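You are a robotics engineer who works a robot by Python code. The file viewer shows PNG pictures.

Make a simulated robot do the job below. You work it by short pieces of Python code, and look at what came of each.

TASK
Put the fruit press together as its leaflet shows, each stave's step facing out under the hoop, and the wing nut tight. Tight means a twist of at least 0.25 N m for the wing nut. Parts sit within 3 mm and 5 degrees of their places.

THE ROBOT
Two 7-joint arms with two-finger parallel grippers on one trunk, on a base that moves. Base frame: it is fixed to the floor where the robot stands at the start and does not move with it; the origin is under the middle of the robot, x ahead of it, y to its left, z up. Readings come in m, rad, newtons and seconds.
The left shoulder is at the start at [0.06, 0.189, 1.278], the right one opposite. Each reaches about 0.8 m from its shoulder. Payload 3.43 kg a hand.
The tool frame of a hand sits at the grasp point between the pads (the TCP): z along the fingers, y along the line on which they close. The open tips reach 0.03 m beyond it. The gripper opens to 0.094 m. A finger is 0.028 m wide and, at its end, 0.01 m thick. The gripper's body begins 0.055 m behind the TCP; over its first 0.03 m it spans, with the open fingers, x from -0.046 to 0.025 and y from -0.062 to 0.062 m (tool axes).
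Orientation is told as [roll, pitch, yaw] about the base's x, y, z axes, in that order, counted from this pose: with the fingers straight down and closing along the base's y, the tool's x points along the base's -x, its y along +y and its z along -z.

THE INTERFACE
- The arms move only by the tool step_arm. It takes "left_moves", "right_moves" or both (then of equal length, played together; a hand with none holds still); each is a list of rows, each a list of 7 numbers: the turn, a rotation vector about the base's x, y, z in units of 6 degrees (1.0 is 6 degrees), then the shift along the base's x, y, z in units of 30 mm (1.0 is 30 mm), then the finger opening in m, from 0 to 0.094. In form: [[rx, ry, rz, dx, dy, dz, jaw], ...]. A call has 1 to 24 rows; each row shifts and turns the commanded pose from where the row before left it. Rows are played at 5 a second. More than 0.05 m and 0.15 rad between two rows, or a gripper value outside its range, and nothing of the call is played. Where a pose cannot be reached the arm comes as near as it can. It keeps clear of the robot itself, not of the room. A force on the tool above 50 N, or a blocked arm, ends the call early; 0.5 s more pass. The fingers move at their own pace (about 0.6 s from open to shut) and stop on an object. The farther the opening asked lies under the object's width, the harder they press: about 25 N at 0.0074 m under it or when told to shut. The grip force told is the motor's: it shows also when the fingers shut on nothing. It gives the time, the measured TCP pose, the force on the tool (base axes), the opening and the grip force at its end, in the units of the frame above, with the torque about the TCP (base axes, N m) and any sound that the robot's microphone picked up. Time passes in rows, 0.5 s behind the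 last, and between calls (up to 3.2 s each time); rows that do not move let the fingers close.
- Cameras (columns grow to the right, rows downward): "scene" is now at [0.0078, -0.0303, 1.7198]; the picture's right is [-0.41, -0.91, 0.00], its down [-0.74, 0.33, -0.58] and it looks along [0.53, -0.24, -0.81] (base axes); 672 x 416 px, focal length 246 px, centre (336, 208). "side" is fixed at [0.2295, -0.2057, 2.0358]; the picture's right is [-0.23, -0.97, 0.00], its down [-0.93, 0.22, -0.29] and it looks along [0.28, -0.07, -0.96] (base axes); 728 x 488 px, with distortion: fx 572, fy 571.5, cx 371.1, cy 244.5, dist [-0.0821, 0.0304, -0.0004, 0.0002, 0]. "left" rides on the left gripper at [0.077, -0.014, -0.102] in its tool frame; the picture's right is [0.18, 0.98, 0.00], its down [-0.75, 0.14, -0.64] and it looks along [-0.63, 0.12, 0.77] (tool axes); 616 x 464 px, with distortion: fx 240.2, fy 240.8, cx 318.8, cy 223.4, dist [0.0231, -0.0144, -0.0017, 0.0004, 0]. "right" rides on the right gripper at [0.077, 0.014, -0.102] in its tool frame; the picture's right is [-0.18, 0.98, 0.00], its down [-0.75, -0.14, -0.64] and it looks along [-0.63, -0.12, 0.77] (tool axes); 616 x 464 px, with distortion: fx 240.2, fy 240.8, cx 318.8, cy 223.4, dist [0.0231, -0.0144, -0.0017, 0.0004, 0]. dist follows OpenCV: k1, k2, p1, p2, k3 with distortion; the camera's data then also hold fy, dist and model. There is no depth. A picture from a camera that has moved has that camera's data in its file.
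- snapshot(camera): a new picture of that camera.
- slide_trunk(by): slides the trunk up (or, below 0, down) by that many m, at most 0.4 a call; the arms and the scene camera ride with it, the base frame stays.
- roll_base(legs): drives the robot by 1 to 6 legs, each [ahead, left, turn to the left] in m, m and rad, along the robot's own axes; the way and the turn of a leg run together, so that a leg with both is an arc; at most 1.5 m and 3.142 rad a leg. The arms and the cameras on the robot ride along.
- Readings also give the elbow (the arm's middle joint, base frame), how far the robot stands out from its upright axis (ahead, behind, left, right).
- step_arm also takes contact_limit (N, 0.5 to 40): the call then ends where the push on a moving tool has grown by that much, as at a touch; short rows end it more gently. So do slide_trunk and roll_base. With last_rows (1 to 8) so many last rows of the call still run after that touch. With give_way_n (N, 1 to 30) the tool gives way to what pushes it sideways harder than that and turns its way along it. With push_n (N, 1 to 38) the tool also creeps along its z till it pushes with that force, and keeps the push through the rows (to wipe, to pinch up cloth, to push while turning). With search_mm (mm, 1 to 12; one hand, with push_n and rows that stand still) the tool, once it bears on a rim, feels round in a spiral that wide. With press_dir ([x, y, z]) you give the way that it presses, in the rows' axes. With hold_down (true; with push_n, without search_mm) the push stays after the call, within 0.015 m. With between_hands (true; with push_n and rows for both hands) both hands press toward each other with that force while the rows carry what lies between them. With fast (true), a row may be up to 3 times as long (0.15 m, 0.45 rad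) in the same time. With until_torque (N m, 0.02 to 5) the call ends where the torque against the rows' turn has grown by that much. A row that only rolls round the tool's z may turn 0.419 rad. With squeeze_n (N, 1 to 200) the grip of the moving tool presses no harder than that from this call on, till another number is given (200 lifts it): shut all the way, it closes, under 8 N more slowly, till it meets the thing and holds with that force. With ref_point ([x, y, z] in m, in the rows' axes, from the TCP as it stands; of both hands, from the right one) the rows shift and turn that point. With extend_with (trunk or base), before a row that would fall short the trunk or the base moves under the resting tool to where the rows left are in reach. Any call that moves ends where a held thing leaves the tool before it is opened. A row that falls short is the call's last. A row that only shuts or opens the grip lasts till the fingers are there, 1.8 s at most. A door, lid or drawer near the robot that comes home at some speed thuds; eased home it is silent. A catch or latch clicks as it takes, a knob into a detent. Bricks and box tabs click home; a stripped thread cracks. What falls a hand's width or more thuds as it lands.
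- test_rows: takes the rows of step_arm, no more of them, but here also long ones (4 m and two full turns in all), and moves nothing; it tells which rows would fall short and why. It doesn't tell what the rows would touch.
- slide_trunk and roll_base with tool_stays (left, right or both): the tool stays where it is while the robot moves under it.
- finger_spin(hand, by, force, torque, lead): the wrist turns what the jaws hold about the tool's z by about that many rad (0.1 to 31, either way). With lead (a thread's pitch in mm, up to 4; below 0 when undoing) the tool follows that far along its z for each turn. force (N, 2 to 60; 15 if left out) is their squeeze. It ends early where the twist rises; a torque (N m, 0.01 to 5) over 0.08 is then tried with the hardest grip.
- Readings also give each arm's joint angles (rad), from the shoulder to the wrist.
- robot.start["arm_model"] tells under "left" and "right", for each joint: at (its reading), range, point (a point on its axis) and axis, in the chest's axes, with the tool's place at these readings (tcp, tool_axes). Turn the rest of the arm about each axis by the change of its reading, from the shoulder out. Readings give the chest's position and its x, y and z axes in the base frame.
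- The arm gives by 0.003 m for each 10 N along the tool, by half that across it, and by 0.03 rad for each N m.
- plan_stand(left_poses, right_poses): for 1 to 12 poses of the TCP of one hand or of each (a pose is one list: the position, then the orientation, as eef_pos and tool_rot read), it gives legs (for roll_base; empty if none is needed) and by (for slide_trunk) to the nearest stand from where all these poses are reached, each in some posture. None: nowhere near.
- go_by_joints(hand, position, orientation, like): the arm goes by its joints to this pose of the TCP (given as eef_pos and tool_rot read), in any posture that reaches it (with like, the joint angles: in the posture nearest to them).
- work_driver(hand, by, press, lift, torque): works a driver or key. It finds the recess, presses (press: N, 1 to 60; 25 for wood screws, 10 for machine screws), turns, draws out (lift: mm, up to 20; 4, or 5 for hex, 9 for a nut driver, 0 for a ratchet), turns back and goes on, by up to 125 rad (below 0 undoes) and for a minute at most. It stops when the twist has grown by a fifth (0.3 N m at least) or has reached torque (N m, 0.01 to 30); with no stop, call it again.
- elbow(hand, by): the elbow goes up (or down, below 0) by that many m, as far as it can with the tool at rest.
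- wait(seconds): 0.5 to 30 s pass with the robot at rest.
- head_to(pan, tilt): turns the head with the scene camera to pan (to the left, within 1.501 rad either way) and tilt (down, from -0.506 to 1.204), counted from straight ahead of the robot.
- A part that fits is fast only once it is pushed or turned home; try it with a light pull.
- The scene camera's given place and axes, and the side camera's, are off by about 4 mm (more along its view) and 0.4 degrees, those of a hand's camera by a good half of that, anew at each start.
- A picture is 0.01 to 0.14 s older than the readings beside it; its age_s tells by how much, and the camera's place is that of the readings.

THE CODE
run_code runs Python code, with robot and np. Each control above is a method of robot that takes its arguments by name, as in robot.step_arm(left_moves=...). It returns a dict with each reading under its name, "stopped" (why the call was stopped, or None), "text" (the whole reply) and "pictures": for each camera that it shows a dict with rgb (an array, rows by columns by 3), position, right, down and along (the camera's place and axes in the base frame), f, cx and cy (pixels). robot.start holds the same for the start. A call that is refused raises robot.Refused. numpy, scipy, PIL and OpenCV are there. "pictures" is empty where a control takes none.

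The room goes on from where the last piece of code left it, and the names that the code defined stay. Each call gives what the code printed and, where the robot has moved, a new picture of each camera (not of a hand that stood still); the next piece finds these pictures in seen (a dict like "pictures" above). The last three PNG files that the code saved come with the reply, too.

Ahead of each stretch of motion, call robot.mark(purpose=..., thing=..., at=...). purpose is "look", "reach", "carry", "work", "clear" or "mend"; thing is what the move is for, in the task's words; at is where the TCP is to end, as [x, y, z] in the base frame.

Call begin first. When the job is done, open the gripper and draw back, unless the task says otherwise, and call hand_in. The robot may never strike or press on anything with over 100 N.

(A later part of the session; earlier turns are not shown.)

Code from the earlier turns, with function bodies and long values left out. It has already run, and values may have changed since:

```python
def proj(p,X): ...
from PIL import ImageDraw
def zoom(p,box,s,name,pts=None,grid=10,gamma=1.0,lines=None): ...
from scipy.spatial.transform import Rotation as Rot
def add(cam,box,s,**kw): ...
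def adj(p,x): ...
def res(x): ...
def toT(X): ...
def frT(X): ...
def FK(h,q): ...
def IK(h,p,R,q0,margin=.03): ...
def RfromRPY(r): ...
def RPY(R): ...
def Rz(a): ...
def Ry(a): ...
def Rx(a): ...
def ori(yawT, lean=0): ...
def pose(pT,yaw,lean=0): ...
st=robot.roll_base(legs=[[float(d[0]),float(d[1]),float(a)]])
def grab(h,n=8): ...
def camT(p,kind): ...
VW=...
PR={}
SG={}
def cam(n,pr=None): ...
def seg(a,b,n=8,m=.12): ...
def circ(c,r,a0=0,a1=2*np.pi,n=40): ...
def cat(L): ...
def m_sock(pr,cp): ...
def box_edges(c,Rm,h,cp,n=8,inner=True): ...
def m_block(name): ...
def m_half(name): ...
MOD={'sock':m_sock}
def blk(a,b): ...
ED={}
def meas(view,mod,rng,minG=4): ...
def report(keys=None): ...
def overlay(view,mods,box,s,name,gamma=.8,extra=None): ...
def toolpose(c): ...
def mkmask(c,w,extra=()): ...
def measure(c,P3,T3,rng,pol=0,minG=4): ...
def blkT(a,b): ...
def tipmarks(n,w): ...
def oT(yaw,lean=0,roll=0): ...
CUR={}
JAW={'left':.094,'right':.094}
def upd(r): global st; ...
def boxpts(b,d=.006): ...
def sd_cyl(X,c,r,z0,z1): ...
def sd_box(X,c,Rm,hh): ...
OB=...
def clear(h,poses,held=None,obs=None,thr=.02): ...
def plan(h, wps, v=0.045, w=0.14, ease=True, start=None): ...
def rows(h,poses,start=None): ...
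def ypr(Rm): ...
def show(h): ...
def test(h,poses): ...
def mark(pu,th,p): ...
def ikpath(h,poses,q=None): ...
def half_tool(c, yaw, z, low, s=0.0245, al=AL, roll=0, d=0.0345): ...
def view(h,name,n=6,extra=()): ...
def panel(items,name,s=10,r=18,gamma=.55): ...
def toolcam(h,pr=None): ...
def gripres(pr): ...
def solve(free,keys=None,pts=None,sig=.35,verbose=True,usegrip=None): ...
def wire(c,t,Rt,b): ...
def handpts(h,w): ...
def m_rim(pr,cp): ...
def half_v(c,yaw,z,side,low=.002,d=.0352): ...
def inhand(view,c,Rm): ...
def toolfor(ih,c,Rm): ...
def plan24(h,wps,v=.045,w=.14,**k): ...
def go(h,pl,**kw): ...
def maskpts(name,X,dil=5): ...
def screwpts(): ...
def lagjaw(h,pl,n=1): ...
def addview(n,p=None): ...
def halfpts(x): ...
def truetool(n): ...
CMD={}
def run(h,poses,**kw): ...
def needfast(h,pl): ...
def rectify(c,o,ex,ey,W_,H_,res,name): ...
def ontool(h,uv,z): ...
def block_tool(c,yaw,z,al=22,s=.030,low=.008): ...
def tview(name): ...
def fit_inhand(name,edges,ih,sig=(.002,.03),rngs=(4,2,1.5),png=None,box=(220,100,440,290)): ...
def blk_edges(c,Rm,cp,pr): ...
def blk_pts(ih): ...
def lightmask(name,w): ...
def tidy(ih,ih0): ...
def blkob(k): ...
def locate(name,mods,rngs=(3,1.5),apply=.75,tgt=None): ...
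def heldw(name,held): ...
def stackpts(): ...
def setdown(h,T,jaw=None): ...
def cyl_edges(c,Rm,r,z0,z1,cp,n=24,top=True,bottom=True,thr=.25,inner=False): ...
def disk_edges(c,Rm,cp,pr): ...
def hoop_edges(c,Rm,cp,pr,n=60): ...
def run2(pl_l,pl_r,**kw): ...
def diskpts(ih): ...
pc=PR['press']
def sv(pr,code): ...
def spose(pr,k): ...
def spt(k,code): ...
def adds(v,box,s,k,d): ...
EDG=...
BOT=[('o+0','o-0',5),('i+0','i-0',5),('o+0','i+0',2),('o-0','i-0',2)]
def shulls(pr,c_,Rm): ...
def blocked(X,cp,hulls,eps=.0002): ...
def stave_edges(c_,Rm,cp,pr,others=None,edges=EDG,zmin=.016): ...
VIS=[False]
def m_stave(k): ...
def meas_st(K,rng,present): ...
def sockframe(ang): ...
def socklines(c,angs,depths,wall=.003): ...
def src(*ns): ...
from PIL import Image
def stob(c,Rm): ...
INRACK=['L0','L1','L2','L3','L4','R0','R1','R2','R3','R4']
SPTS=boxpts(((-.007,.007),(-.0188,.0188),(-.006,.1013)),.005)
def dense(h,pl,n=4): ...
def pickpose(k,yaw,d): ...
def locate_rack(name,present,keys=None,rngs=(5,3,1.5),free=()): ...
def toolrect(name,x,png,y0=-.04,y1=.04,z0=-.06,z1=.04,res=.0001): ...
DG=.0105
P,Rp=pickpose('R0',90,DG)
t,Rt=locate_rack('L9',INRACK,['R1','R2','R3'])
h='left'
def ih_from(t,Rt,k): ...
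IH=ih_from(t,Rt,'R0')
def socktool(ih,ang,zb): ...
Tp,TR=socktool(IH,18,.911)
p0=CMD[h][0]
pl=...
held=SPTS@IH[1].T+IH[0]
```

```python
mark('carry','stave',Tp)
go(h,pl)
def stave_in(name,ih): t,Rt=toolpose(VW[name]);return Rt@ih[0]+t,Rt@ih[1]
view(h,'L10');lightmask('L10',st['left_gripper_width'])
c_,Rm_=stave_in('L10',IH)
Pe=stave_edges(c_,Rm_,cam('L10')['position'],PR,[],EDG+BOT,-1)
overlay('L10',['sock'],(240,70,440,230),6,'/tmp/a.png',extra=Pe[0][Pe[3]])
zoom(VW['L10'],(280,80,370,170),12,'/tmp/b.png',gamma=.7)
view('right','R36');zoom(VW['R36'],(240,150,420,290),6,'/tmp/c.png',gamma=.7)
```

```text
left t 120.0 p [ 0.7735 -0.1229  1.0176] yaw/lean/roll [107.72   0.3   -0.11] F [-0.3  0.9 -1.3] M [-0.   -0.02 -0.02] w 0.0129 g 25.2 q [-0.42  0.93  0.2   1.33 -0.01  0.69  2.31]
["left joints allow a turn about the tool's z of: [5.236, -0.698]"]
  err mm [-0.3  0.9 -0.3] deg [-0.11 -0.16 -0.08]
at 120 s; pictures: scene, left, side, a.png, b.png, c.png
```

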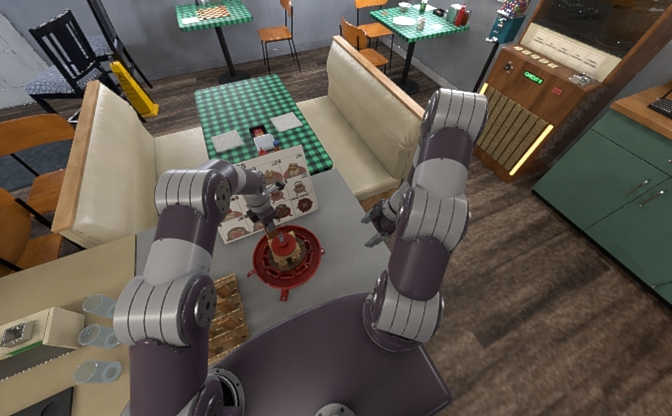

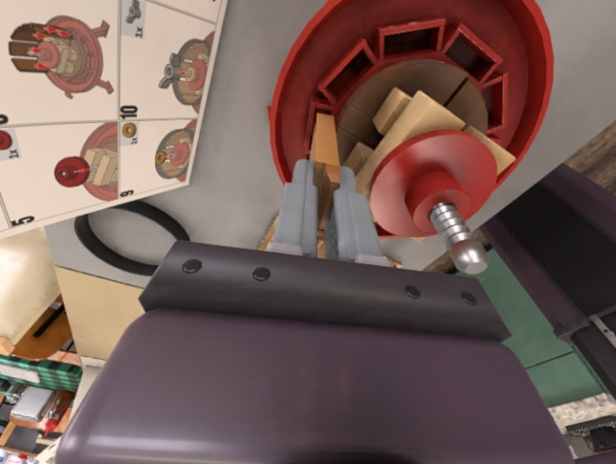

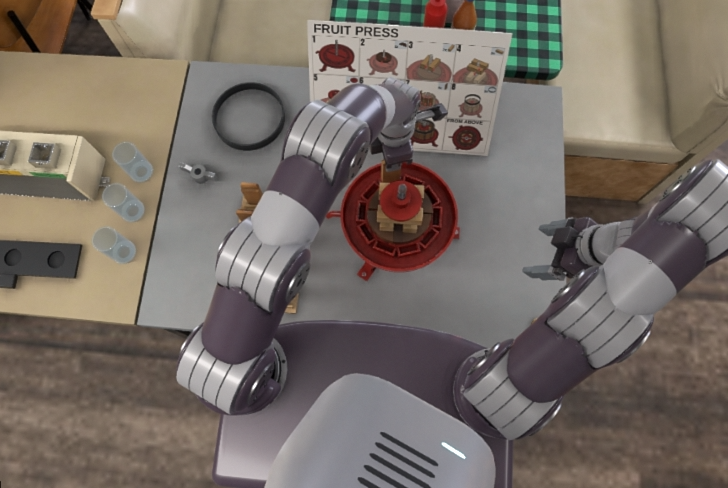

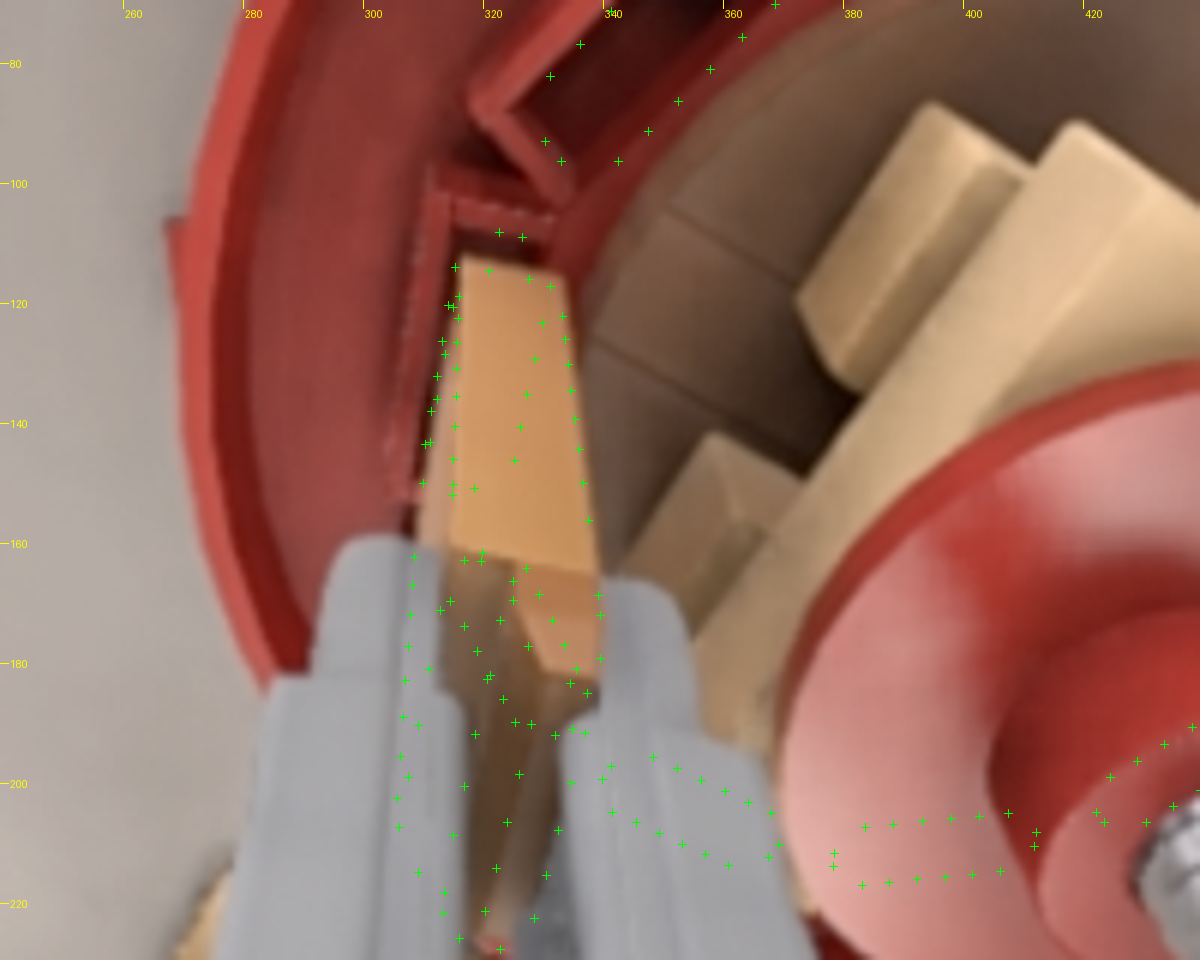

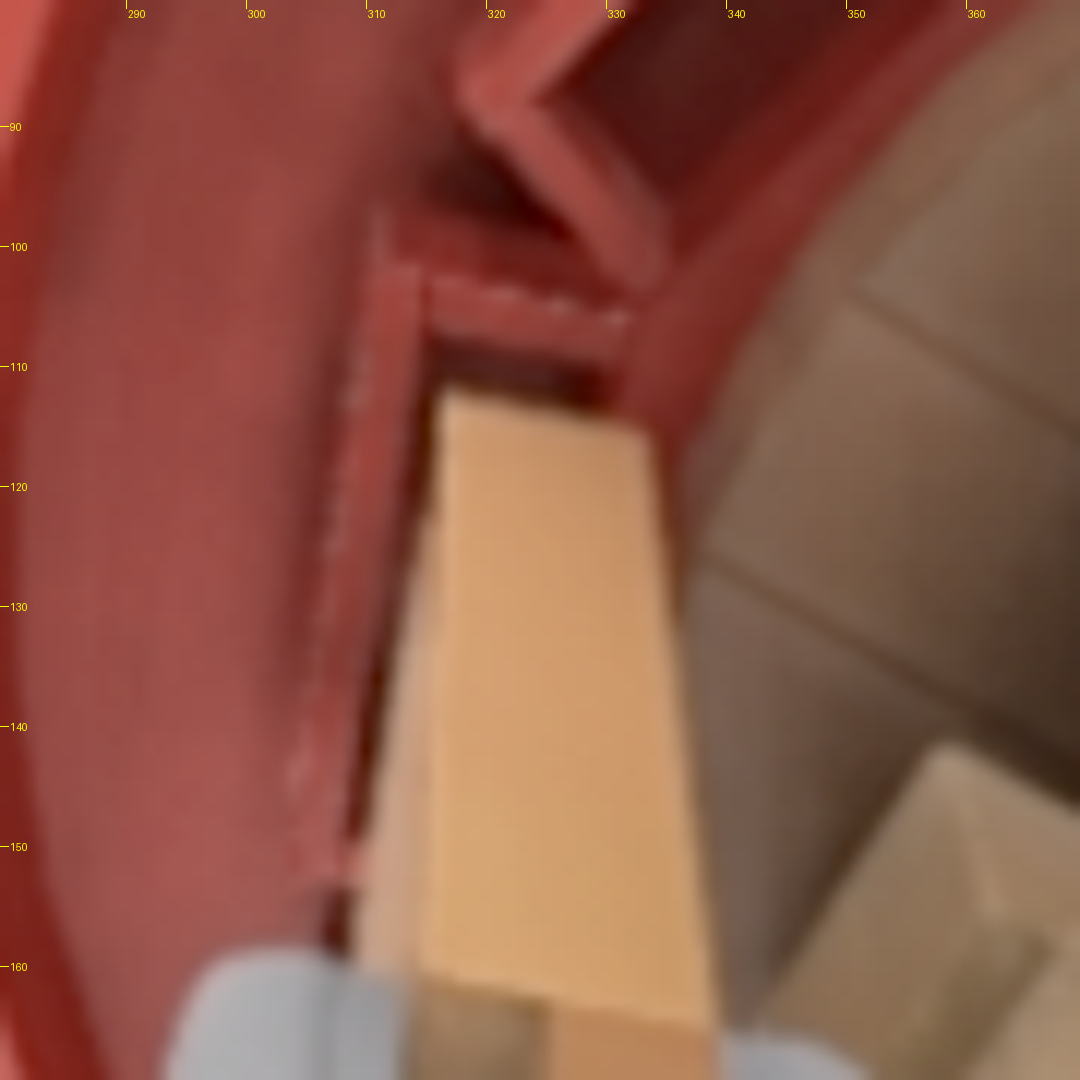

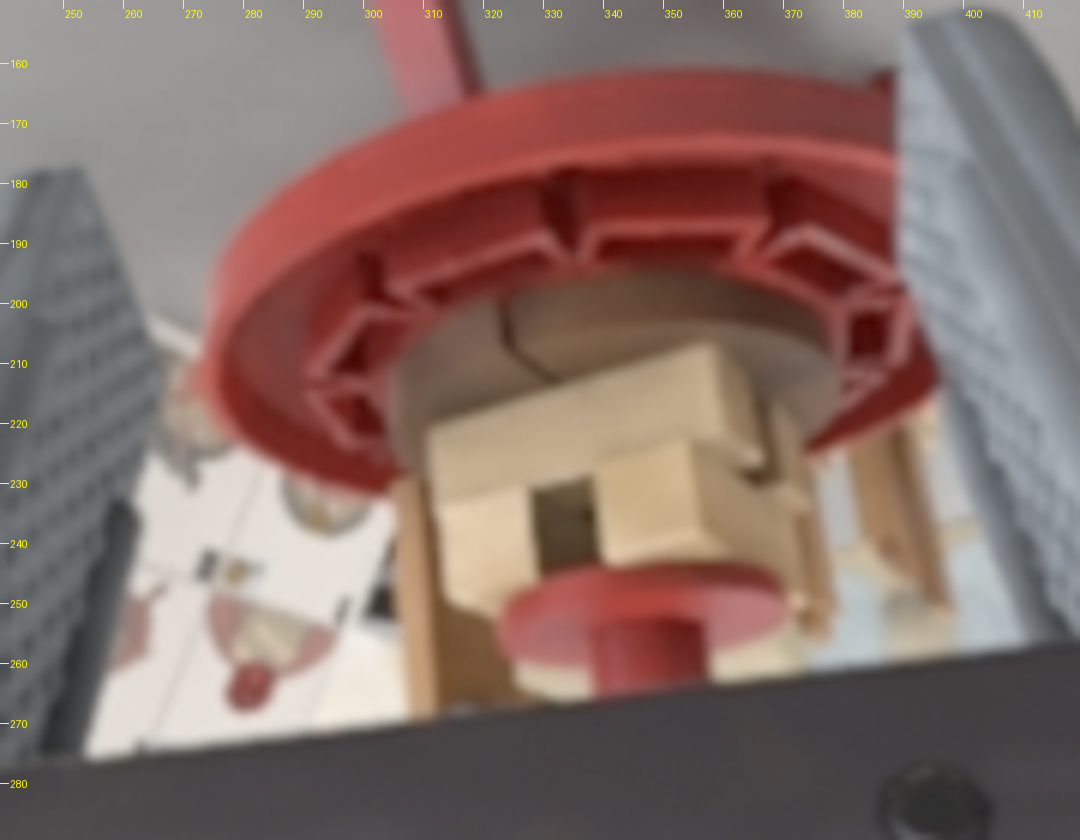

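```python
PLACED={}
def sockmask(name,ih):
    lightmask(name,st['left_gripper_width']);m0=VW[name]['mask'].copy()
    maskpts(name,heldw(name,SPTS@ih[1].T+ih[0]),3);maskpts(name,stackpts(),3);maskpts(name,screwpts(),3)
    maskpts(name,np.concatenate([circ(np.r_[pc[:2],z],.043,n=16)[0] for z in(.97,.977)]),3)
    for a,(c,Rm) in PLACED.items():maskpts(name,SPTS@Rm.T+c,4)
    return m0
m0=sockmask('L10',IH)
SG['v_L10']=(np.zeros(6),np.r_[np.ones(3)*.001,np.ones(3)*.002])
t,Rt=locate('L10',['sock'],apply=0)
ii,uv,n=ED['L10','sock'];zoom(VW['L10'],(270,0,540,180),5,'/tmp/a.png',pts=proj(cam('L10'),m_sock(PR,None)[0][ii]),gamma=.7)
# held stave in tool frame
ms=VW['L10']['mask'];VW['L10']['mask']=np.zeros_like(ms);VW['L10']['mask'][186:]=1
EH=[('o-0','o-b',10),('i-0','i-b',10),('o-b','t-b',2),('t-b','i-b',2),('i-H','t-H',2),('i-b','i-c',2),('t-b','t-c',1),('o-0','i-0',5)]
def held_edges(c,Rm,cp,pr,side=None):
    sgn='+' if (cp-c)@Rm[:,1]>0 else '-';L=[]
    def V(code):
        v=sv(pr,code.replace('-',sgn))
        if code[2]=='0':v=v-[0,0,pr['hl'][0]]
        return v
    for a,b,n in EH:L.append(seg(V(a),V(b),n,.08 if n>5 else(.25 if n>2 else(.35 if n==2 else .5))))
    P_,T_=cat(L);return P_@Rm.T+c,T_@Rm.T,0*P_,np.ones(len(P_),bool)
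PR['hl']=np.array([.005]);SG['hl']=(np.array([.005]),np.array([.003]))
def fit_held(name,ih,free=(),sig=(.0007,.0005,.0007,.01,.003,.003),png=None):
    ms=VW[name].pop('mask',None);tview(name);VW[name]['mask']=ms
    PR['ih']=np.zeros(6);SG['ih']=(np.zeros(6),np.array(sig))
    top=lambda:ih[0]+ih[1]@[0,0,.08]
    def pose(pr):
        D=Rot.from_rotvec(pr['ih'][3:]).as_matrix();return top()+pr['ih'][:3]+D@(ih[0]-top()),D@ih[1]
    MOD['ih']=lambda pr,cp:held_edges(*pose(pr),cp,pr)
    for rng in(3,1.5,1.2):meas('T','ih',rng,3);solve(['ih']+list(free),[('T','ih')],[],sig=.2,verbose=rng==1.2)
    report([('T','ih')])
    if png:overlay('T',['ih'],(290,95,370,195),10,png)
    out=pose(PR);del ED['T','ih'];PR.pop('ih');MOD.pop('ih');PR.pop('v_T');return out
VW['L10']['mask']=ms
IH2=fit_held('L10',IH,['hl'],png='/tmp/b.png');print(IH2)
def offs(t,Rt,ih,ang):
    c,Rm=sockframe(ang);Rs=Rt@ih[1];b=t+Rt@ih[0]-Rs[:,2]*PR['hl'][0]
    e=Rm.T@(b-c);r=np.degrees(Rot.from_matrix(Rm.T@Rs).as_rotvec());print('foot radial,tang mm',(e[:2]*1e3).round(2),'z %.4f'%b[2],'rot',r.round(2));return e,r
offs(t,Rt,IH,18);offs(t,Rt,IH2,18)
```

```text
located [ 0.772  -0.1228  1.0164] [107.7    0.29  -0.09] vs read [-1.5  0.1 -1.1] L10 sock 55 0.24 | 
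ih [ 0.0009 -0.     -0.0002 -0.0044  0.0003 -0.0007] +- [0.0002 0.0001 0.0005 0.0018 0.0027 0.0029]
hl [0.0013] +- [0.0009]
T ih 33 0.09 | 
(array([0.001 , 0.0003, 0.1068]), array([[-0.0007, -1.    , -0.0083],
       [-1.    ,  0.0008, -0.0044],
       [ 0.0044,  0.0083, -1.    ]]))
foot radial,tang mm [-1.23  1.2 ] z 0.9082 rot [-0.17 -0.09 -0.1 ]
foot radial,tang mm [-1.57  0.29] z 0.9084 rot [-0.18  0.17 -0.05]
at 120 s; pictures: a.png, b.png
```

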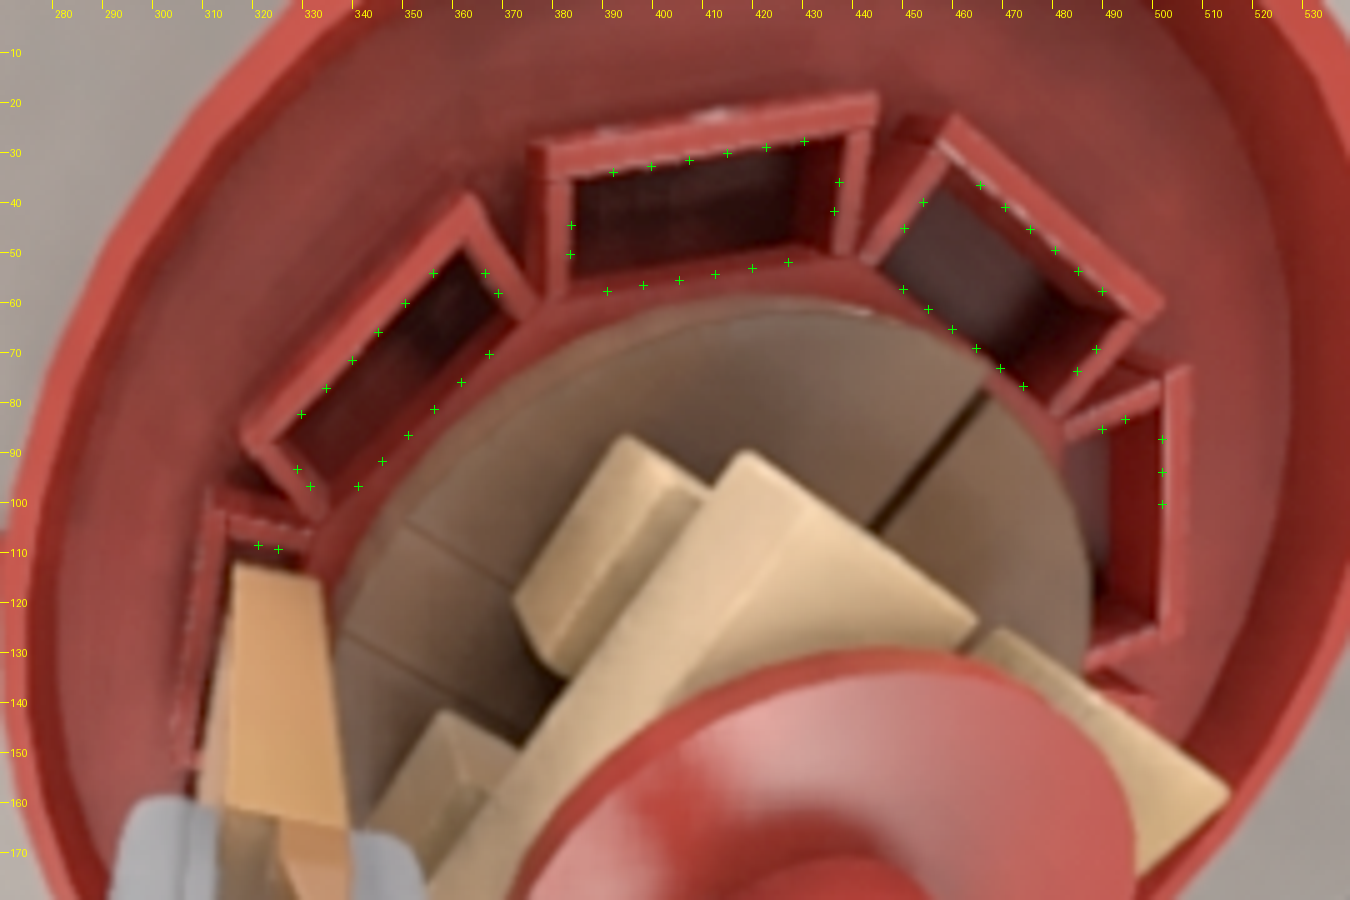

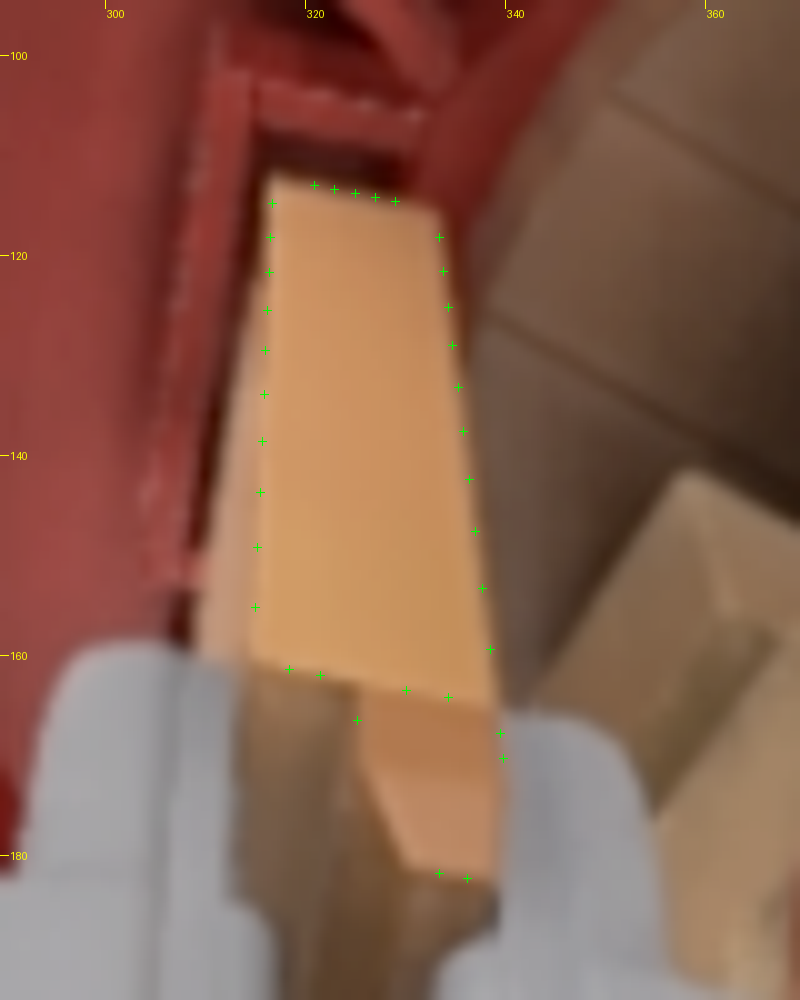

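```python
def corr(h,t,Rt,ih,ang,zfoot,gain=1.):
    e,r=offs(t,Rt,ih,ang);c,Rm=sockframe(ang)
    p,Rc=CMD[h] or CUR[h]
    return p-gain*(Rm@[e[0],e[1],0])+[0,0,zfoot-e[2]],Rc,e
CMD[h]=(CMD[h][0],CMD[h][1])
G,Rc,e=corr(h,t,Rt,IH2,18,.9065)
mark('work','stave',G-[0,0,.027])
pl=[(G,Rc,0)]+[(G-[0,0,z],Rc,0) for z in np.arange(.004,.0361,.004)]
r=run(h,pl,contact_limit=6)
view(h,'L11');sockmask('L11',IH2)
SG['v_L11']=(np.zeros(6),np.r_[np.ones(3)*.001,np.ones(3)*.002])
t,Rt=locate('L11',['sock'],apply=0);offs(t,Rt,IH2,18)
zoom(VW['L11'],(280,80,370,190),10,'/tmp/b.png',gamma=.7)
```

```text
foot radial,tang mm [-1.57  0.29] z 0.9084 rot [-0.18  0.17 -0.05]
left t 122.4 p [ 0.7749 -0.1234  0.9914] yaw/lean/roll [107.8    0.33  -0.12] F [ 0.8 -0.4 -0.7] M [-0.01 -0.11  0.06] w 0.0129 g 24.8 q [-0.42  0.99  0.21  1.29 -0.01  0.65  2.31]
STOPPED stopped in row 9 (left hand): the force on the tool changed by as much as was asked; the commanded pose now lies on the row's line, as far along as the tool got
["left joints allow a turn about the tool's z of: [5.236, -0.698]", "stopped in row 9 (left hand): the force on the tool changed by as much as was asked; the commanded pose now lies on the row's line, as far along as the tool got"]
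located [ 0.7736 -0.1228  0.9903] [107.72   0.36  -0.1 ] vs read [-1.3  0.6 -1.1] L11 sock 53 0.34 | 
foot radial,tang mm [-0.06 -0.03] z 0.8822 rot [-0.12  0.15 -0.04]
at 122 s; pictures: scene, left, side, b.png
```

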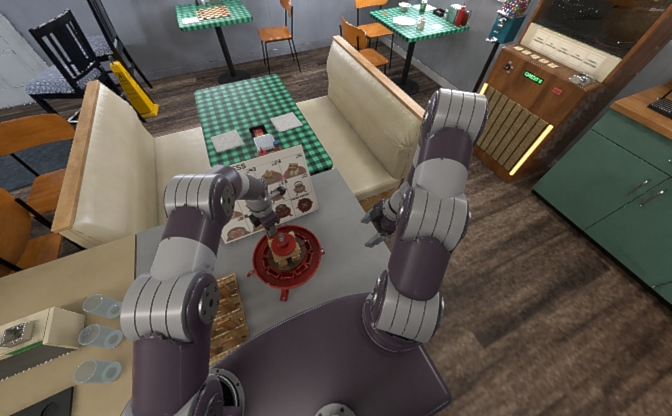

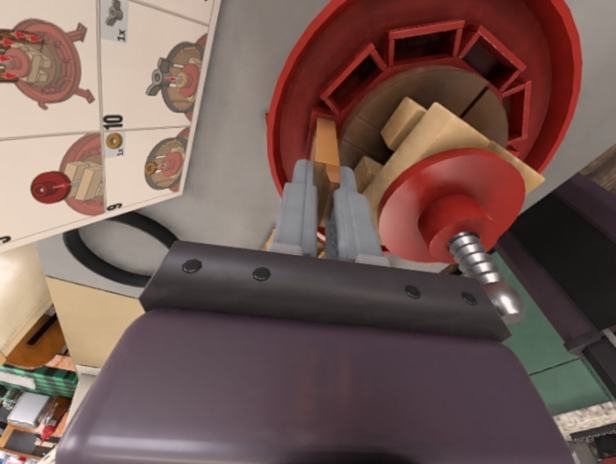

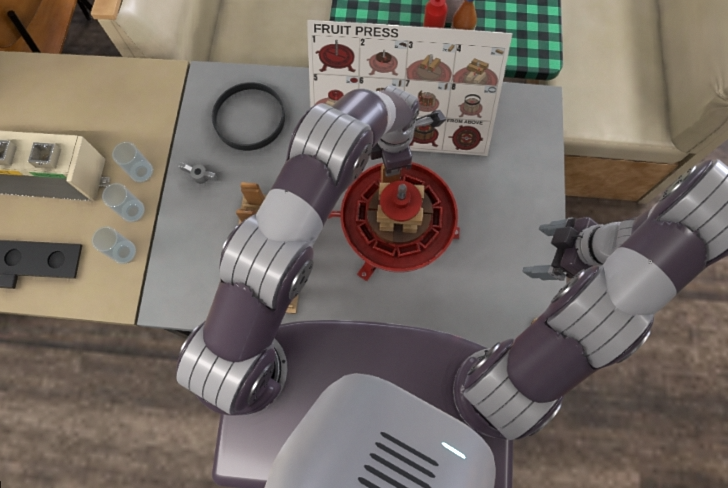

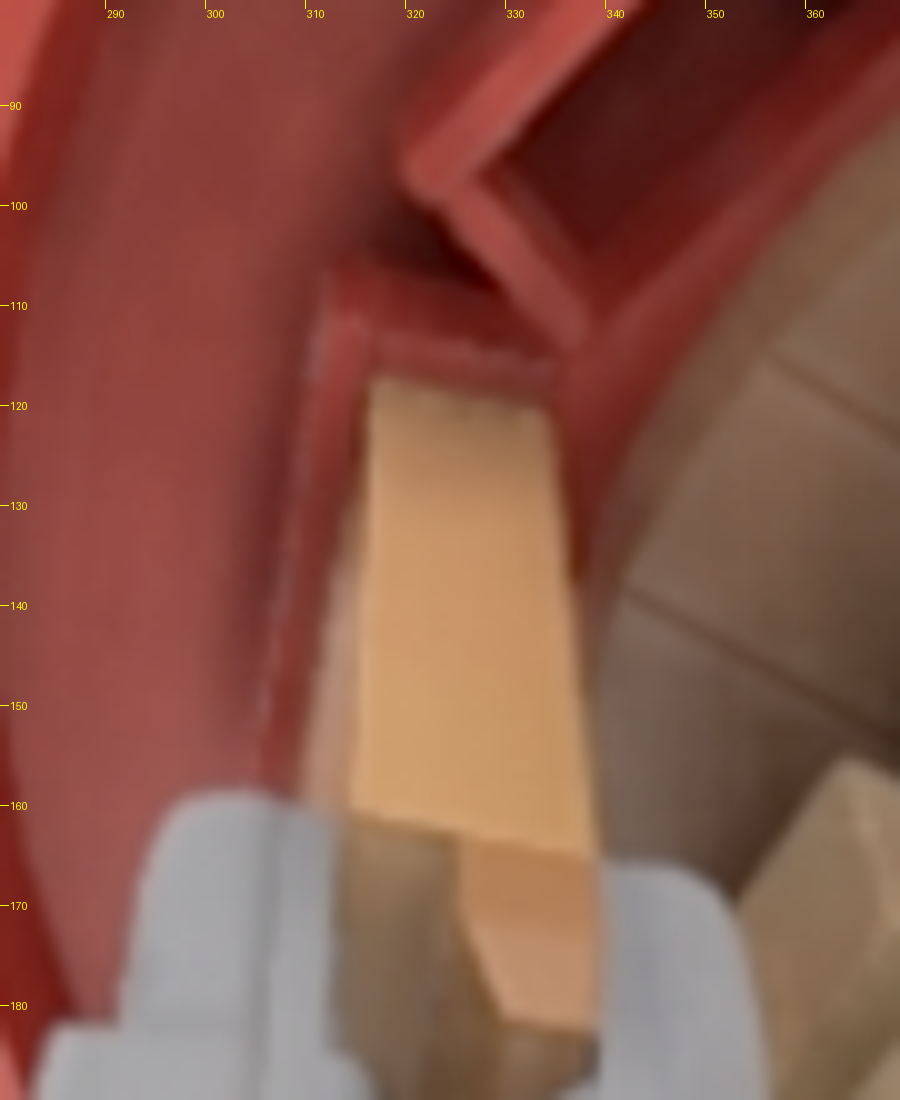

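```python
p,Rc=CUR[h]
mark('work','stave',p)
r=run(h,[(p,Rc,0)]*4,push_n=14)
print(r['text'])
view(h,'L12');sockmask('L12',IH2)
SG['v_L12']=(np.zeros(6),np.r_[np.ones(3)*.001,np.ones(3)*.002])
t,Rt=locate('L12',['sock'],apply=0);IH3=fit_held('L12',IH2,png='/tmp/b.png');offs(t,Rt,IH2,18);print(IH3)
```

```text
left t 123.3 p [ 0.7753 -0.1232  0.9912] yaw/lean/roll [107.78   0.31  -0.14] F [-0.6 -0.3 14.1] M [0.04 0.1  0.03] w 0.0129 g 25.2 q [-0.41  1.    0.21  1.28 -0.01  0.66  2.3 ]
['left_mean force: [-0.43, 0.35, 11.48]', 'right_mean force: [-0.17, -0.17, -0.12]', "left joints allow a turn about the tool's z of: [5.236, -0.698]"]
t: 123.3
left_eef_pos: [0.7003, -0.3549, 0.9906]
left_tool_rot: [-0.001, -0.005, 1.568]
left_contact_force: [-0.7, -0.1, 14.1]
left_mean force: [-0.43, 0.35, 11.48]
left_wrist_torque: [0.07, 0.08, 0.03]
left_gripper_width: 0.0129
left_grasp_force: 25.2
left_joint angles: [-0.414, 0.995, 0.208, 1.283, -0.007, 0.656, 2.304]
left_elbow: [0.5592, -0.2231, 1.3887]
right_eef_pos: [0.4425, -0.586, 1.0289]
right_tool_rot: [0.0, -0.49, 0.909]
right_contact_force: [1.2, 0.0, -0.5]
right_mean force: [-0.17, -0.17, -0.12]
right_wrist_torque: [0.0, -0.01, 0.0]
right_gripper_width: 0.08
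right_grasp_force: 0.0
right_joint angles: [0.714, 0.74, 0.101, 2.178, -2.129, -0.543, 0.22]
right_elbow: [0.3487, -0.6021, 1.4766]
left joints allow a turn about the tool's z of: [5.236, -0.698]
trunk travel left (down, up): [-0.85, 0.14]
robot x, y, heading: [0.2213, -0.1897, -0.312]
stands out: [0.567, 0.259, 0.274, 0.45]
chest position: [0.2232, -0.1933, 1.2793]
chest axes: [[0.9502, -0.3115, -0.0006], [0.3115, 0.9502, 0.0013], [0.0002, -0.0014, 1.0]]
head pan, tilt: [-0.421, 0.951]
located [ 0.774  -0.1226  0.9901] [107.72   0.34  -0.11] vs read [-1.3  0.6 -1.1] L12 sock 53 0.33 | 
ih [ 0.0001  0.     -0.0003 -0.0087  0.0018 -0.0006] +- [0.0002 0.0001 0.0005 0.0016 0.0014 0.0029]
T ih 33 0.10 | 
foot radial,tang mm [ 0.42 -0.02] z 0.8820 rot [-0.13  0.14 -0.04]
(array([0.0013, 0.001 , 0.1064]), array([[-0.0013, -0.9999, -0.0101],
       [-0.9999,  0.0015, -0.0131],
       [ 0.0131,  0.0101, -0.9999]]))
at 123 s; pictures: scene, side, b.png
```

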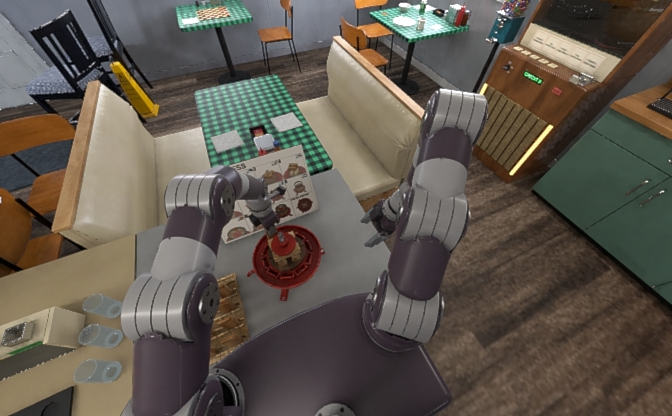

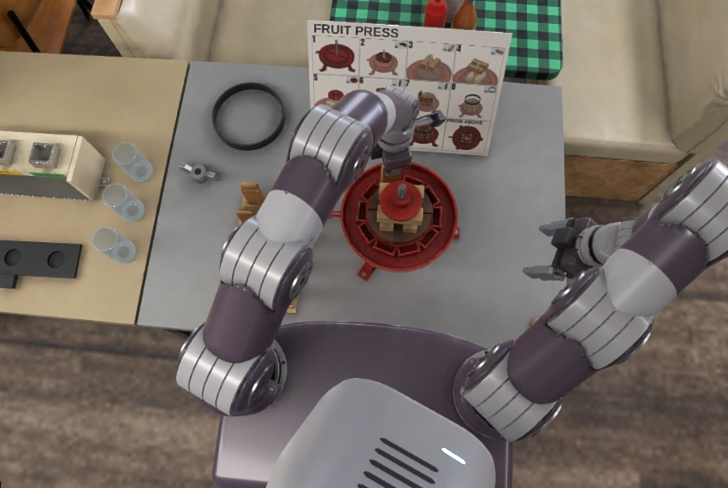

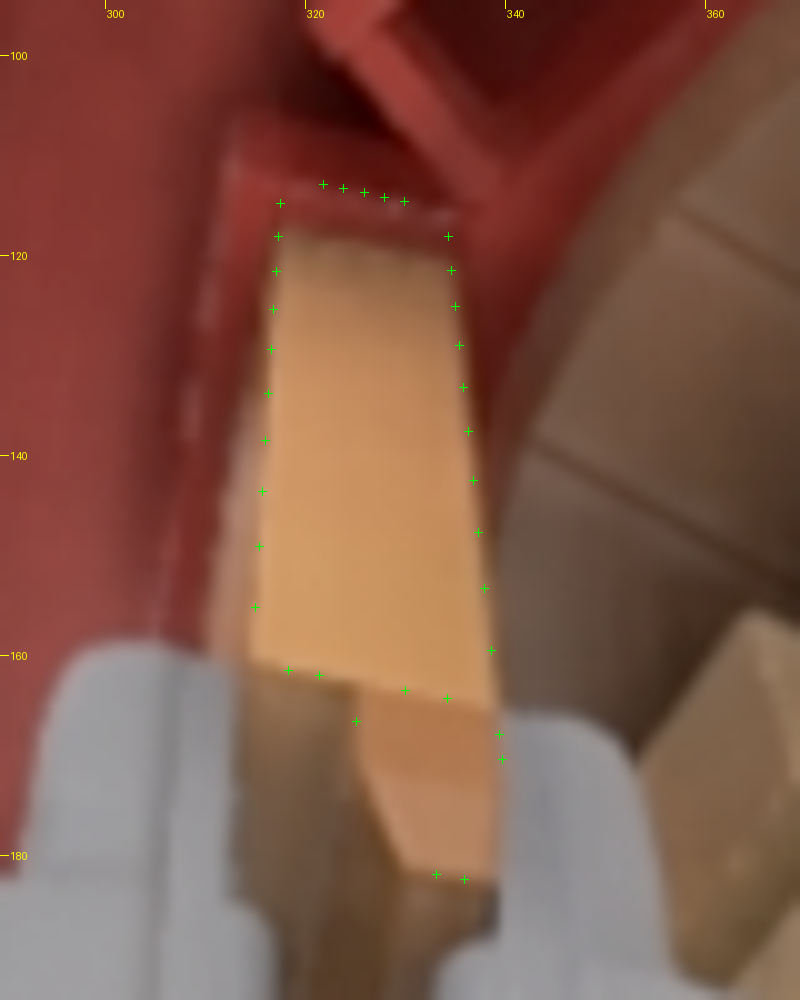

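```python
h='left';DG=.010;ZFOOT=.8822;EH=[('o-0','o-b',10),('i-0','i-b',10),('o-b','t-b',2),('t-b','i-b',2),('i-H','t-H',2),('i-b','i-c',2),('t-b','t-c',1),('o-0','i-0',5)]
def place_model(ang):
    c,Rm=sockframe(ang);c=c+[0,0,ZFOOT+PR['hl'][0]];PLACED[ang]=(c,Rm);OB['p%d'%ang]=stob(c,Rm)
place_model(18)
CMD[h]=(np.r_[G[:2],CUR[h][0][2]],Rc)
NV=[13]
def nv(h='left'):
    NV[0]+=1;n=h[0].upper()+'x%d'%NV[0];view(h,n);SG['v_'+n]=(np.zeros(6),np.r_[np.ones(3)*.001,np.ones(3)*.002]);return n
def pol(a,r,z):return np.r_[pc[0]+r*np.cos(np.radians(a)),pc[1]+r*np.sin(np.radians(a)),z]
def yawof(Rm):return ypr(Rm)[0]
def reach_plan(k,yaw,vias=(),jo=.021,out=(0,0,0),y0=None):
    P,Rp=pickpose(k,yaw,DG);p0,R0=CMD[h];p0=p0+out;y0=yawof(R0) if y0 is None else y0;J=JAW[h];JAW[h]=jo
    pts=[p0+[0,0,.05]]+[np.array(v) for v in vias]+[np.r_[P[:2],P[2]+.085]];L=np.r_[0,np.cumsum(np.linalg.norm(np.diff(pts,axis=0),axis=1))];f=L/L[-1]
    w=[(pts[0],R0,jo,.016)]+[(q,oT(y0+(yaw-y0)*s),jo+(.034-jo)*s,.05) for q,s in zip(pts[1:-1],f[1:-1])]+[(pts[-1],Rp,.034,.04),(P,Rp,.034)]
    pl=lagjaw(h,plan24(h,w,v=.04,w=.16,start=(p0,R0)));JAW[h]=J
    return [(p0,R0,jo)]+pl
def chk(pl,held=None,thr=.015):
    J=JAW[h];JAW[h]=pl[0][2] if held is None else .014;pl2=pl if held is None else [(a,b,.014) for a,b,_ in pl]
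    d=dense(h,pl2);JAW[h]=J;Q=ikpath(h,pl)
    print(len(pl),'rows; j7',Q[:,6].min().round(2),Q[:,6].max().round(2),'j6',Q[:,5].min().round(2),'ik',Q[:,7].max().round(4),{k:(v[0],round(v[1]/4+.25,1)) for k,v in clear(h,d,held,thr=thr).items()})
def grasp(k,yaw):
    global IH
    n=nv();lightmask(n,st['left_gripper_width']);keys=[j for j in INRACK if np.linalg.norm(PR['s'+j][:2]-PR['s'+k][:2])<.13]
    locate_rack(n,INRACK,keys,(5,3));t,Rt=locate_rack(n,INRACK,[k],(2,1.5));P,Rp=pickpose(k,yaw,DG)
    d=P-t;print('shift mm',(d*1e3).round(1));assert np.linalg.norm(d)<.005
    CMD[h]=(t.copy(),CMD[h][1]);b0=t-CUR[h][0]
    run(h,[(P,Rp,.022),(P,Rp,0),(P,Rp,0)])
    n=nv();t2,Rt2=toolpose(VW[n]);ih=ih_from(CUR[h][0]+b0,Rt@toolpose(VW['Lx%d'%(NV[0]-1)])[1].T@Rt2,k)
    IH=fit_held(n,ih,sig=(.001,.0004,.001,.005,.002,.003),png='/tmp/a.png');print('ih',ih[0],IH[0])
    assert .0115<st['left_gripper_width']<.0142
    INRACK.remove(k);OB.pop('s'+k);CMD[h]=(CMD[h][0]-b0,CMD[h][1])
SB=np.array([.0013,-.0003,.001])   # reading minus truth at the press
def carry_plan(ang,vias,lift=.07,y1=None):
    Tp,TR=socktool(IH,ang,.9095);Tp=Tp+SB;p0,R0=CMD[h];y0=yawof(R0);y1=yawof(TR) if y1 is None else y1
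    er=sockframe(ang)[1][:,0]
    pts=[p0+[0,0,lift]]+[np.array(v) for v in vias]+[Tp+.003*er+[0,0,.02]];L=np.r_[0,np.cumsum(np.linalg.norm(np.diff(pts,axis=0),axis=1))];f=np.clip(L/L[-2],0,1) if len(vias)>1 else L/L[-1]
    w=[(pts[0],R0,0,.03)]+[(q,oT(y0+(y1-y0)*s),0,.04) for q,s in zip(pts[1:-1],f[1:-1])]+[(pts[-1],TR,0,.012),(Tp,TR,0)]
    return plan24(h,w,v=.036,w=.14,start=CMD[h])
def heldpts():return SPTS@IH[1].T+IH[0]
def insert(ang):
    global IH
    n=nv();sockmask(n,IH);t,Rt=locate(n,['sock'],apply=0);IH=fit_held(n,IH,png='/tmp/b.png')
    G,Rc,e=corr(h,t,Rt,IH,ang,.9055);assert np.linalg.norm(e[:2])<.004 and len(ED[n,'sock'][0])>15
    SB[:]=.5*SB+.5*(CUR[h][0]-t);b0=CUR[h][0]-t
    mark('work','stave',G-[0,0,.0233])
    run(h,[(G,Rc,0)]+[(G-[0,0,z],Rc,0) for z in np.arange(.0045,.0321,.0045)],contact_limit=8)
    CMD[h]=(np.r_[G[:2],CUR[h][0][2]],Rc)
    n=nv();sockmask(n,IH);t,Rt=locate(n,['sock'],apply=0);e,r=offs(t,Rt,IH,ang);print('foot z by reading %.4f'%offs(CUR[h][0]-b0,Rt,IH,ang)[0][2])
    zoom(VW[n],(260,60,400,200),6,'/tmp/c.png',gamma=.7)
    assert abs(e[2]-ZFOOT)<.0015
    place_model(ang)
pl=reach_plan('R1',90);chk(pl)
for x in pl: print(x[0].round(3),ypr(x[1]),round(x[2],3))
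```

```text
12 rows; j7 1.49 2.31 j6 0.12 ik 0.0 {('fing', 'b3'): (0.0147, 0.5), ('fing', 'disk'): (0.0145, 0.2), ('fing', 'sR1'): (0.0099, 10.5), ('fing', 'p18'): (0.0018, 0.2)}
[ 0.775 -0.123  0.991] [107.8    0.33  -0.12] 0.021
[ 0.775 -0.123  1.014] [107.8    0.33  -0.12] 0.021
[ 0.768 -0.108  1.039] [106.54   0.31  -0.11] 0.021
[ 0.753 -0.074  1.033] [103.77   0.26  -0.09] 0.022
[ 0.738 -0.04   1.027] [100.99   0.21  -0.06] 0.024
[ 0.723 -0.006  1.021] [98.22  0.16 -0.04] 0.026
[0.708 0.028 1.016] [95.44  0.11 -0.03] 0.028
[0.693 0.061 1.01 ] [92.67  0.06 -0.01] 0.03
[0.681 0.09  0.992] [89.71 -0.    0.  ] 0.032
[0.678 0.097 0.956] [89.71 -0.    0.  ] 0.034
[0.678 0.097 0.93 ] [89.71 -0.    0.  ] 0.034
[0.678 0.097 0.919] [89.71 -0.    0.  ] 0.034
at 123 s; pictures: none, as the robot has not moved
```

```python
def reach_plan(k,yaw,vias=(),jo=.021,out=np.zeros(3),y0=None):
    P,Rp=pickpose(k,yaw,DG);p0,R0=CMD[h];p0=p0+out;y0=yawof(R0) if y0 is None else y0;J=JAW[h];JAW[h]=jo
    pts=[p0+[0,0,.058]]+[np.array(v) for v in vias]+[np.r_[P[:2],P[2]+.095]];L=np.r_[0,np.cumsum(np.linalg.norm(np.diff(pts,axis=0),axis=1))];f=L/L[-1]
    w=[(pts[0],R0,jo,.018)]+[(q,oT(y0+(yaw-y0)*s),jo+(.034-jo)*s,.05) for q,s in zip(pts[1:-1],f[1:-1])]+[(pts[-1],Rp,.034,.04),(P,Rp,.034)]
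    v_,w_=.042,.16
    while True:
        pl=lagjaw(h,plan(h,w,v=v_,w=w_,start=(p0+[0,0,.04],R0)))
        if len(pl)<=21:break
        v_*=1.02;w_*=1.04
    JAW[h]=J
    return [(p0,R0,jo),(p0+[0,0,.016],R0,jo),(p0+[0,0,.04],R0,jo)]+pl
def reach(pl):
    mark('clear','stave',pl[2][0]);
    mark('reach','stave',pl[-1][0]);go(h,pl)
pl=reach_plan('R1',90);chk(pl)
mark('clear','stave',pl[0][0]);run(h,pl[:1])
mark('reach','stave',pl[-1][0]);go(h,pl[1:])
grasp('R1',90)
pl=carry_plan(-18,[(.76,.03,1.04),pol(18,.125,1.045)]);chk(pl,heldpts())
for x in pl: print(x[0].round(3),ypr(x[1]),round(x[2],3))
```

```text
13 rows; j7 1.49 2.31 j6 0.12 ik 0.0 {('fing', 'b3'): (0.0147, 0.5), ('fing', 'disk'): (0.0145, 0.2), ('fing', 'sR1'): (0.0099, 11.8), ('fing', 'p18'): (0.0018, 0.2)}
left t 124.4 p [ 0.7759 -0.1233  0.9895] yaw/lean/roll [107.73   0.39   0.06] F [0.1 1.2 0.1] M [ 0.   -0.01 -0.05] w 0.0212 g 0.1 q [-0.41  1.    0.21  1.28 -0.01  0.66  2.31]
['left_mean force: [0.25, 0.49, -0.09]', 'right_mean force: [-0.09, -0.07, -0.2]', "left joints allow a turn about the tool's z of: [5.236, -0.698]"]
  err mm [ 0.6 -0.1 -1.7] deg [ 0.    0.19 -0.07]
left t 127.7 p [0.6765 0.0965 0.912 ] yaw/lean/roll [89.74  0.27  0.13] F [ 0.8 -0.2 -0.1] M [-0.01  0.02  0.  ] w 0.0342 g 0.1 q [ 0.07  0.84  0.53  1.66 -0.04  0.11  1.54]
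["left joints allow a turn about the tool's z of: [4.538, -1.396]"]
  err mm [-1.  -0.9 -6.9] deg [0.27 0.13 0.03]
located [0.6774 0.0966 0.9118] [89.59  0.4   0.12] vs read [ 0.9  0.1 -0.3] Lx14 sL0 6 0.12 | Lx14 sL1 9 0.28 | Lx14 sR1 49 0.34 | Lx14 sR2 29 0.37 | Lx14 sR3 53 0.28 | 
located [0.6777 0.0963 0.9122] [89.71  0.3   0.24] vs read [ 1.2 -0.1  0.2] Lx14 sR1 49 0.27 | 
shift mm [-0.2  1.   6.7]
Traceback (most recent call last):
  File "code93", line 19, in <module>
    grasp('R1',90)
    ~~~~~^^^^^^^^^
  File "code92", line 26, in grasp
    d=P-t;print('shift mm',(d*1e3).round(1));assert np.linalg.norm(d)<.005
                                                    ^^^^^^^^^^^^^^^^^^^^^^
AssertionError
at 128 s; pictures: scene, left, side
```

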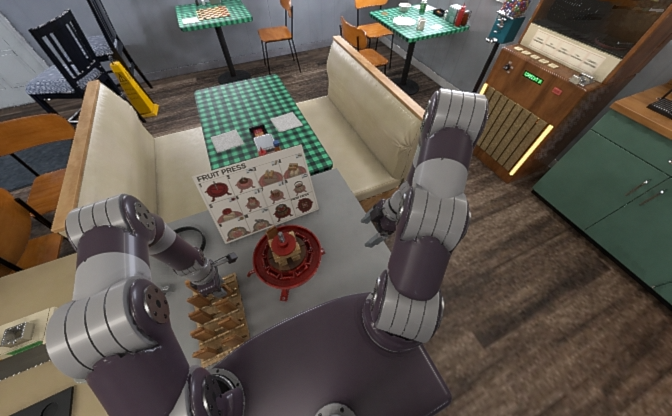

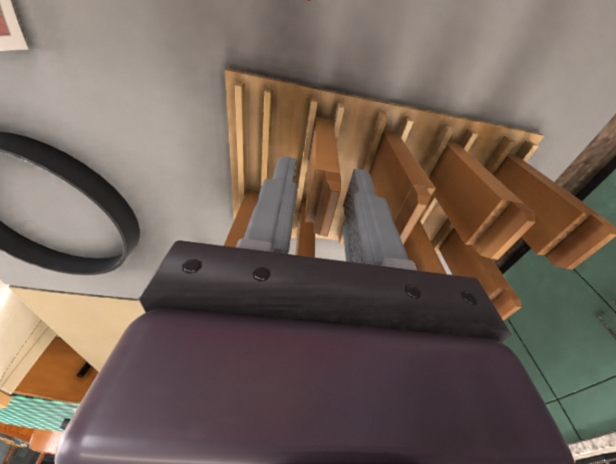

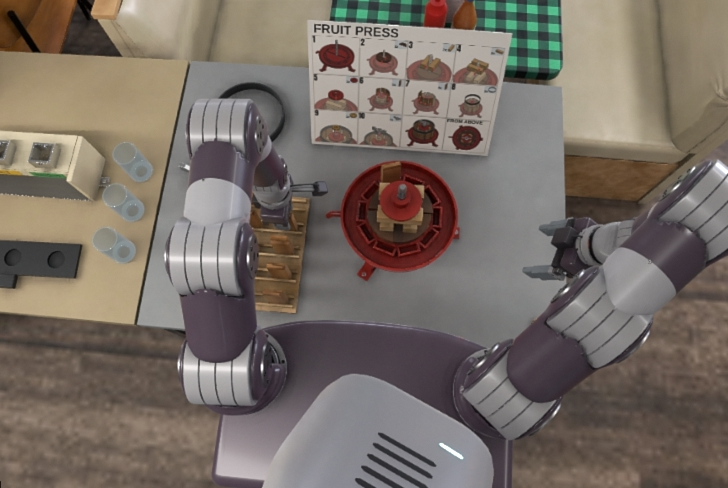

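```python
def grasp(k,yaw,lim=.005):
    global IH
    n=nv();lightmask(n,st['left_gripper_width']);keys=[j for j in INRACK if np.linalg.norm(PR['s'+j][:2]-PR['s'+k][:2])<.13]
    locate_rack(n,INRACK,keys,(5,3));t,Rt=locate_rack(n,INRACK,[k],(2,1.5));P,Rp=pickpose(k,yaw,DG)
    d=P-t;print('shift mm',(d*1e3).round(1));assert np.linalg.norm(d)<lim
    CMD[h]=(t.copy(),CMD[h][1]);b0=t-CUR[h][0]
    run(h,[(P,Rp,.024)]*(1 if np.linalg.norm(d)<.003 else 2)+[(P,Rp,0),(P,Rp,0)])
    n2=nv();t2,Rt2=toolpose(VW[n2]);ih=ih_from(CUR[h][0]+b0,Rt@toolpose(VW[n])[1].T@Rt2,k)
    IH=fit_held(n2,ih,sig=(.001,.0004,.001,.005,.002,.003),png='/tmp/a.png');print('ih',ih[0],IH[0])
    CMD[h]=(CUR[h][0].copy(),CMD[h][1])
    assert .0115<st['left_gripper_width']<.0142
    INRACK.remove(k);OB.pop('s'+k)
grasp('R1',90,.008)
pl=carry_plan(-18,[(.76,.03,1.04),pol(18,.125,1.045)]);chk(pl,heldpts())
for x in pl: print(x[0].round(3),ypr(x[1]),round(x[2],3))
```

```text
located [0.6774 0.0966 0.9118] [89.59  0.39  0.13] vs read [ 0.9  0.1 -0.3] Lx15 sL0 6 0.10 | Lx15 sL1 9 0.28 | Lx15 sR1 49 0.34 | Lx15 sR2 29 0.37 | Lx15 sR3 53 0.27 | 
located [0.6777 0.0963 0.9122] [89.7   0.3   0.24] vs read [ 1.2 -0.1  0.2] Lx15 sR1 49 0.24 | 
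shift mm [-0.2  1.   6.7]
left t 129.0 p [0.6763 0.0983 0.9186] yaw/lean/roll [89.64  0.04 -0.25] F [ 0.1 -0.8  0.9] M [-0.   -0.02  0.03] w 0.0131 g 25.3 q [ 0.08  0.81  0.53  1.68 -0.01  0.11  1.51]
['left_mean force: [0.22, 0.03, 0.17]', 'right_mean force: [-0.3, -0.24, -0.18]', "left joints allow a turn about the tool's z of: [4.538, -1.571]"]
  err mm [-1.2  1.  -0.4] deg [ 0.04 -0.25 -0.07]
ih [ 0.0004  0.0001  0.0001 -0.0024  0.0019  0.001 ] +- [0.0002 0.0001 0.0005 0.0017 0.0013 0.0029]
T ih 30 0.11 | 
ih [0.001  0.     0.1069] [0.0015 0.0003 0.107 ]
13 rows; j7 1.49 1.77 j6 0.14 ik 0.0 {('fing', 'p18'): (0.0119, 13.0), ('held', 'table'): (0.0105, 0.2), ('held', 'tray'): (0.0055, 13.0), ('held', 'rack'): (-0.013, 0.2), ('held', 'halves'): (0.005, 13.0), ('held', 'p18'): (0.0011, 11.2)}
[0.676 0.098 0.94 ] [89.69  0.02 -0.1 ] 0.0
[0.678 0.097 0.976] [89.69  0.02 -0.1 ] 0.0
[0.697 0.081 1.001] [87.73  0.01 -0.08] 0.0
[0.722 0.061 1.017] [85.36  0.01 -0.05] 0.0
[0.747 0.039 1.031] [82.95  0.   -0.01] 0.0
[0.767 0.011 1.04 ] [80.46 -0.    0.  ] 0.0
[ 0.782 -0.022  1.042] [78.06 -0.    0.  ] 0.0
[ 0.795 -0.055  1.043] [75.68 -0.    0.  ] 0.0
[ 0.808 -0.089  1.044] [73.24 -0.    0.  ] 0.0
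[ 0.805 -0.124  1.043] [71.86  0.05 -0.04] 0.0
[ 0.788 -0.156  1.039] [71.86  0.14 -0.1 ] 0.0
[ 0.777 -0.171  1.028] [71.86  0.18 -0.14] 0.0
[ 0.775 -0.171  1.018] [71.86  0.18 -0.14] 0.0
at 129 s; pictures: scene, left, side, a.png
```

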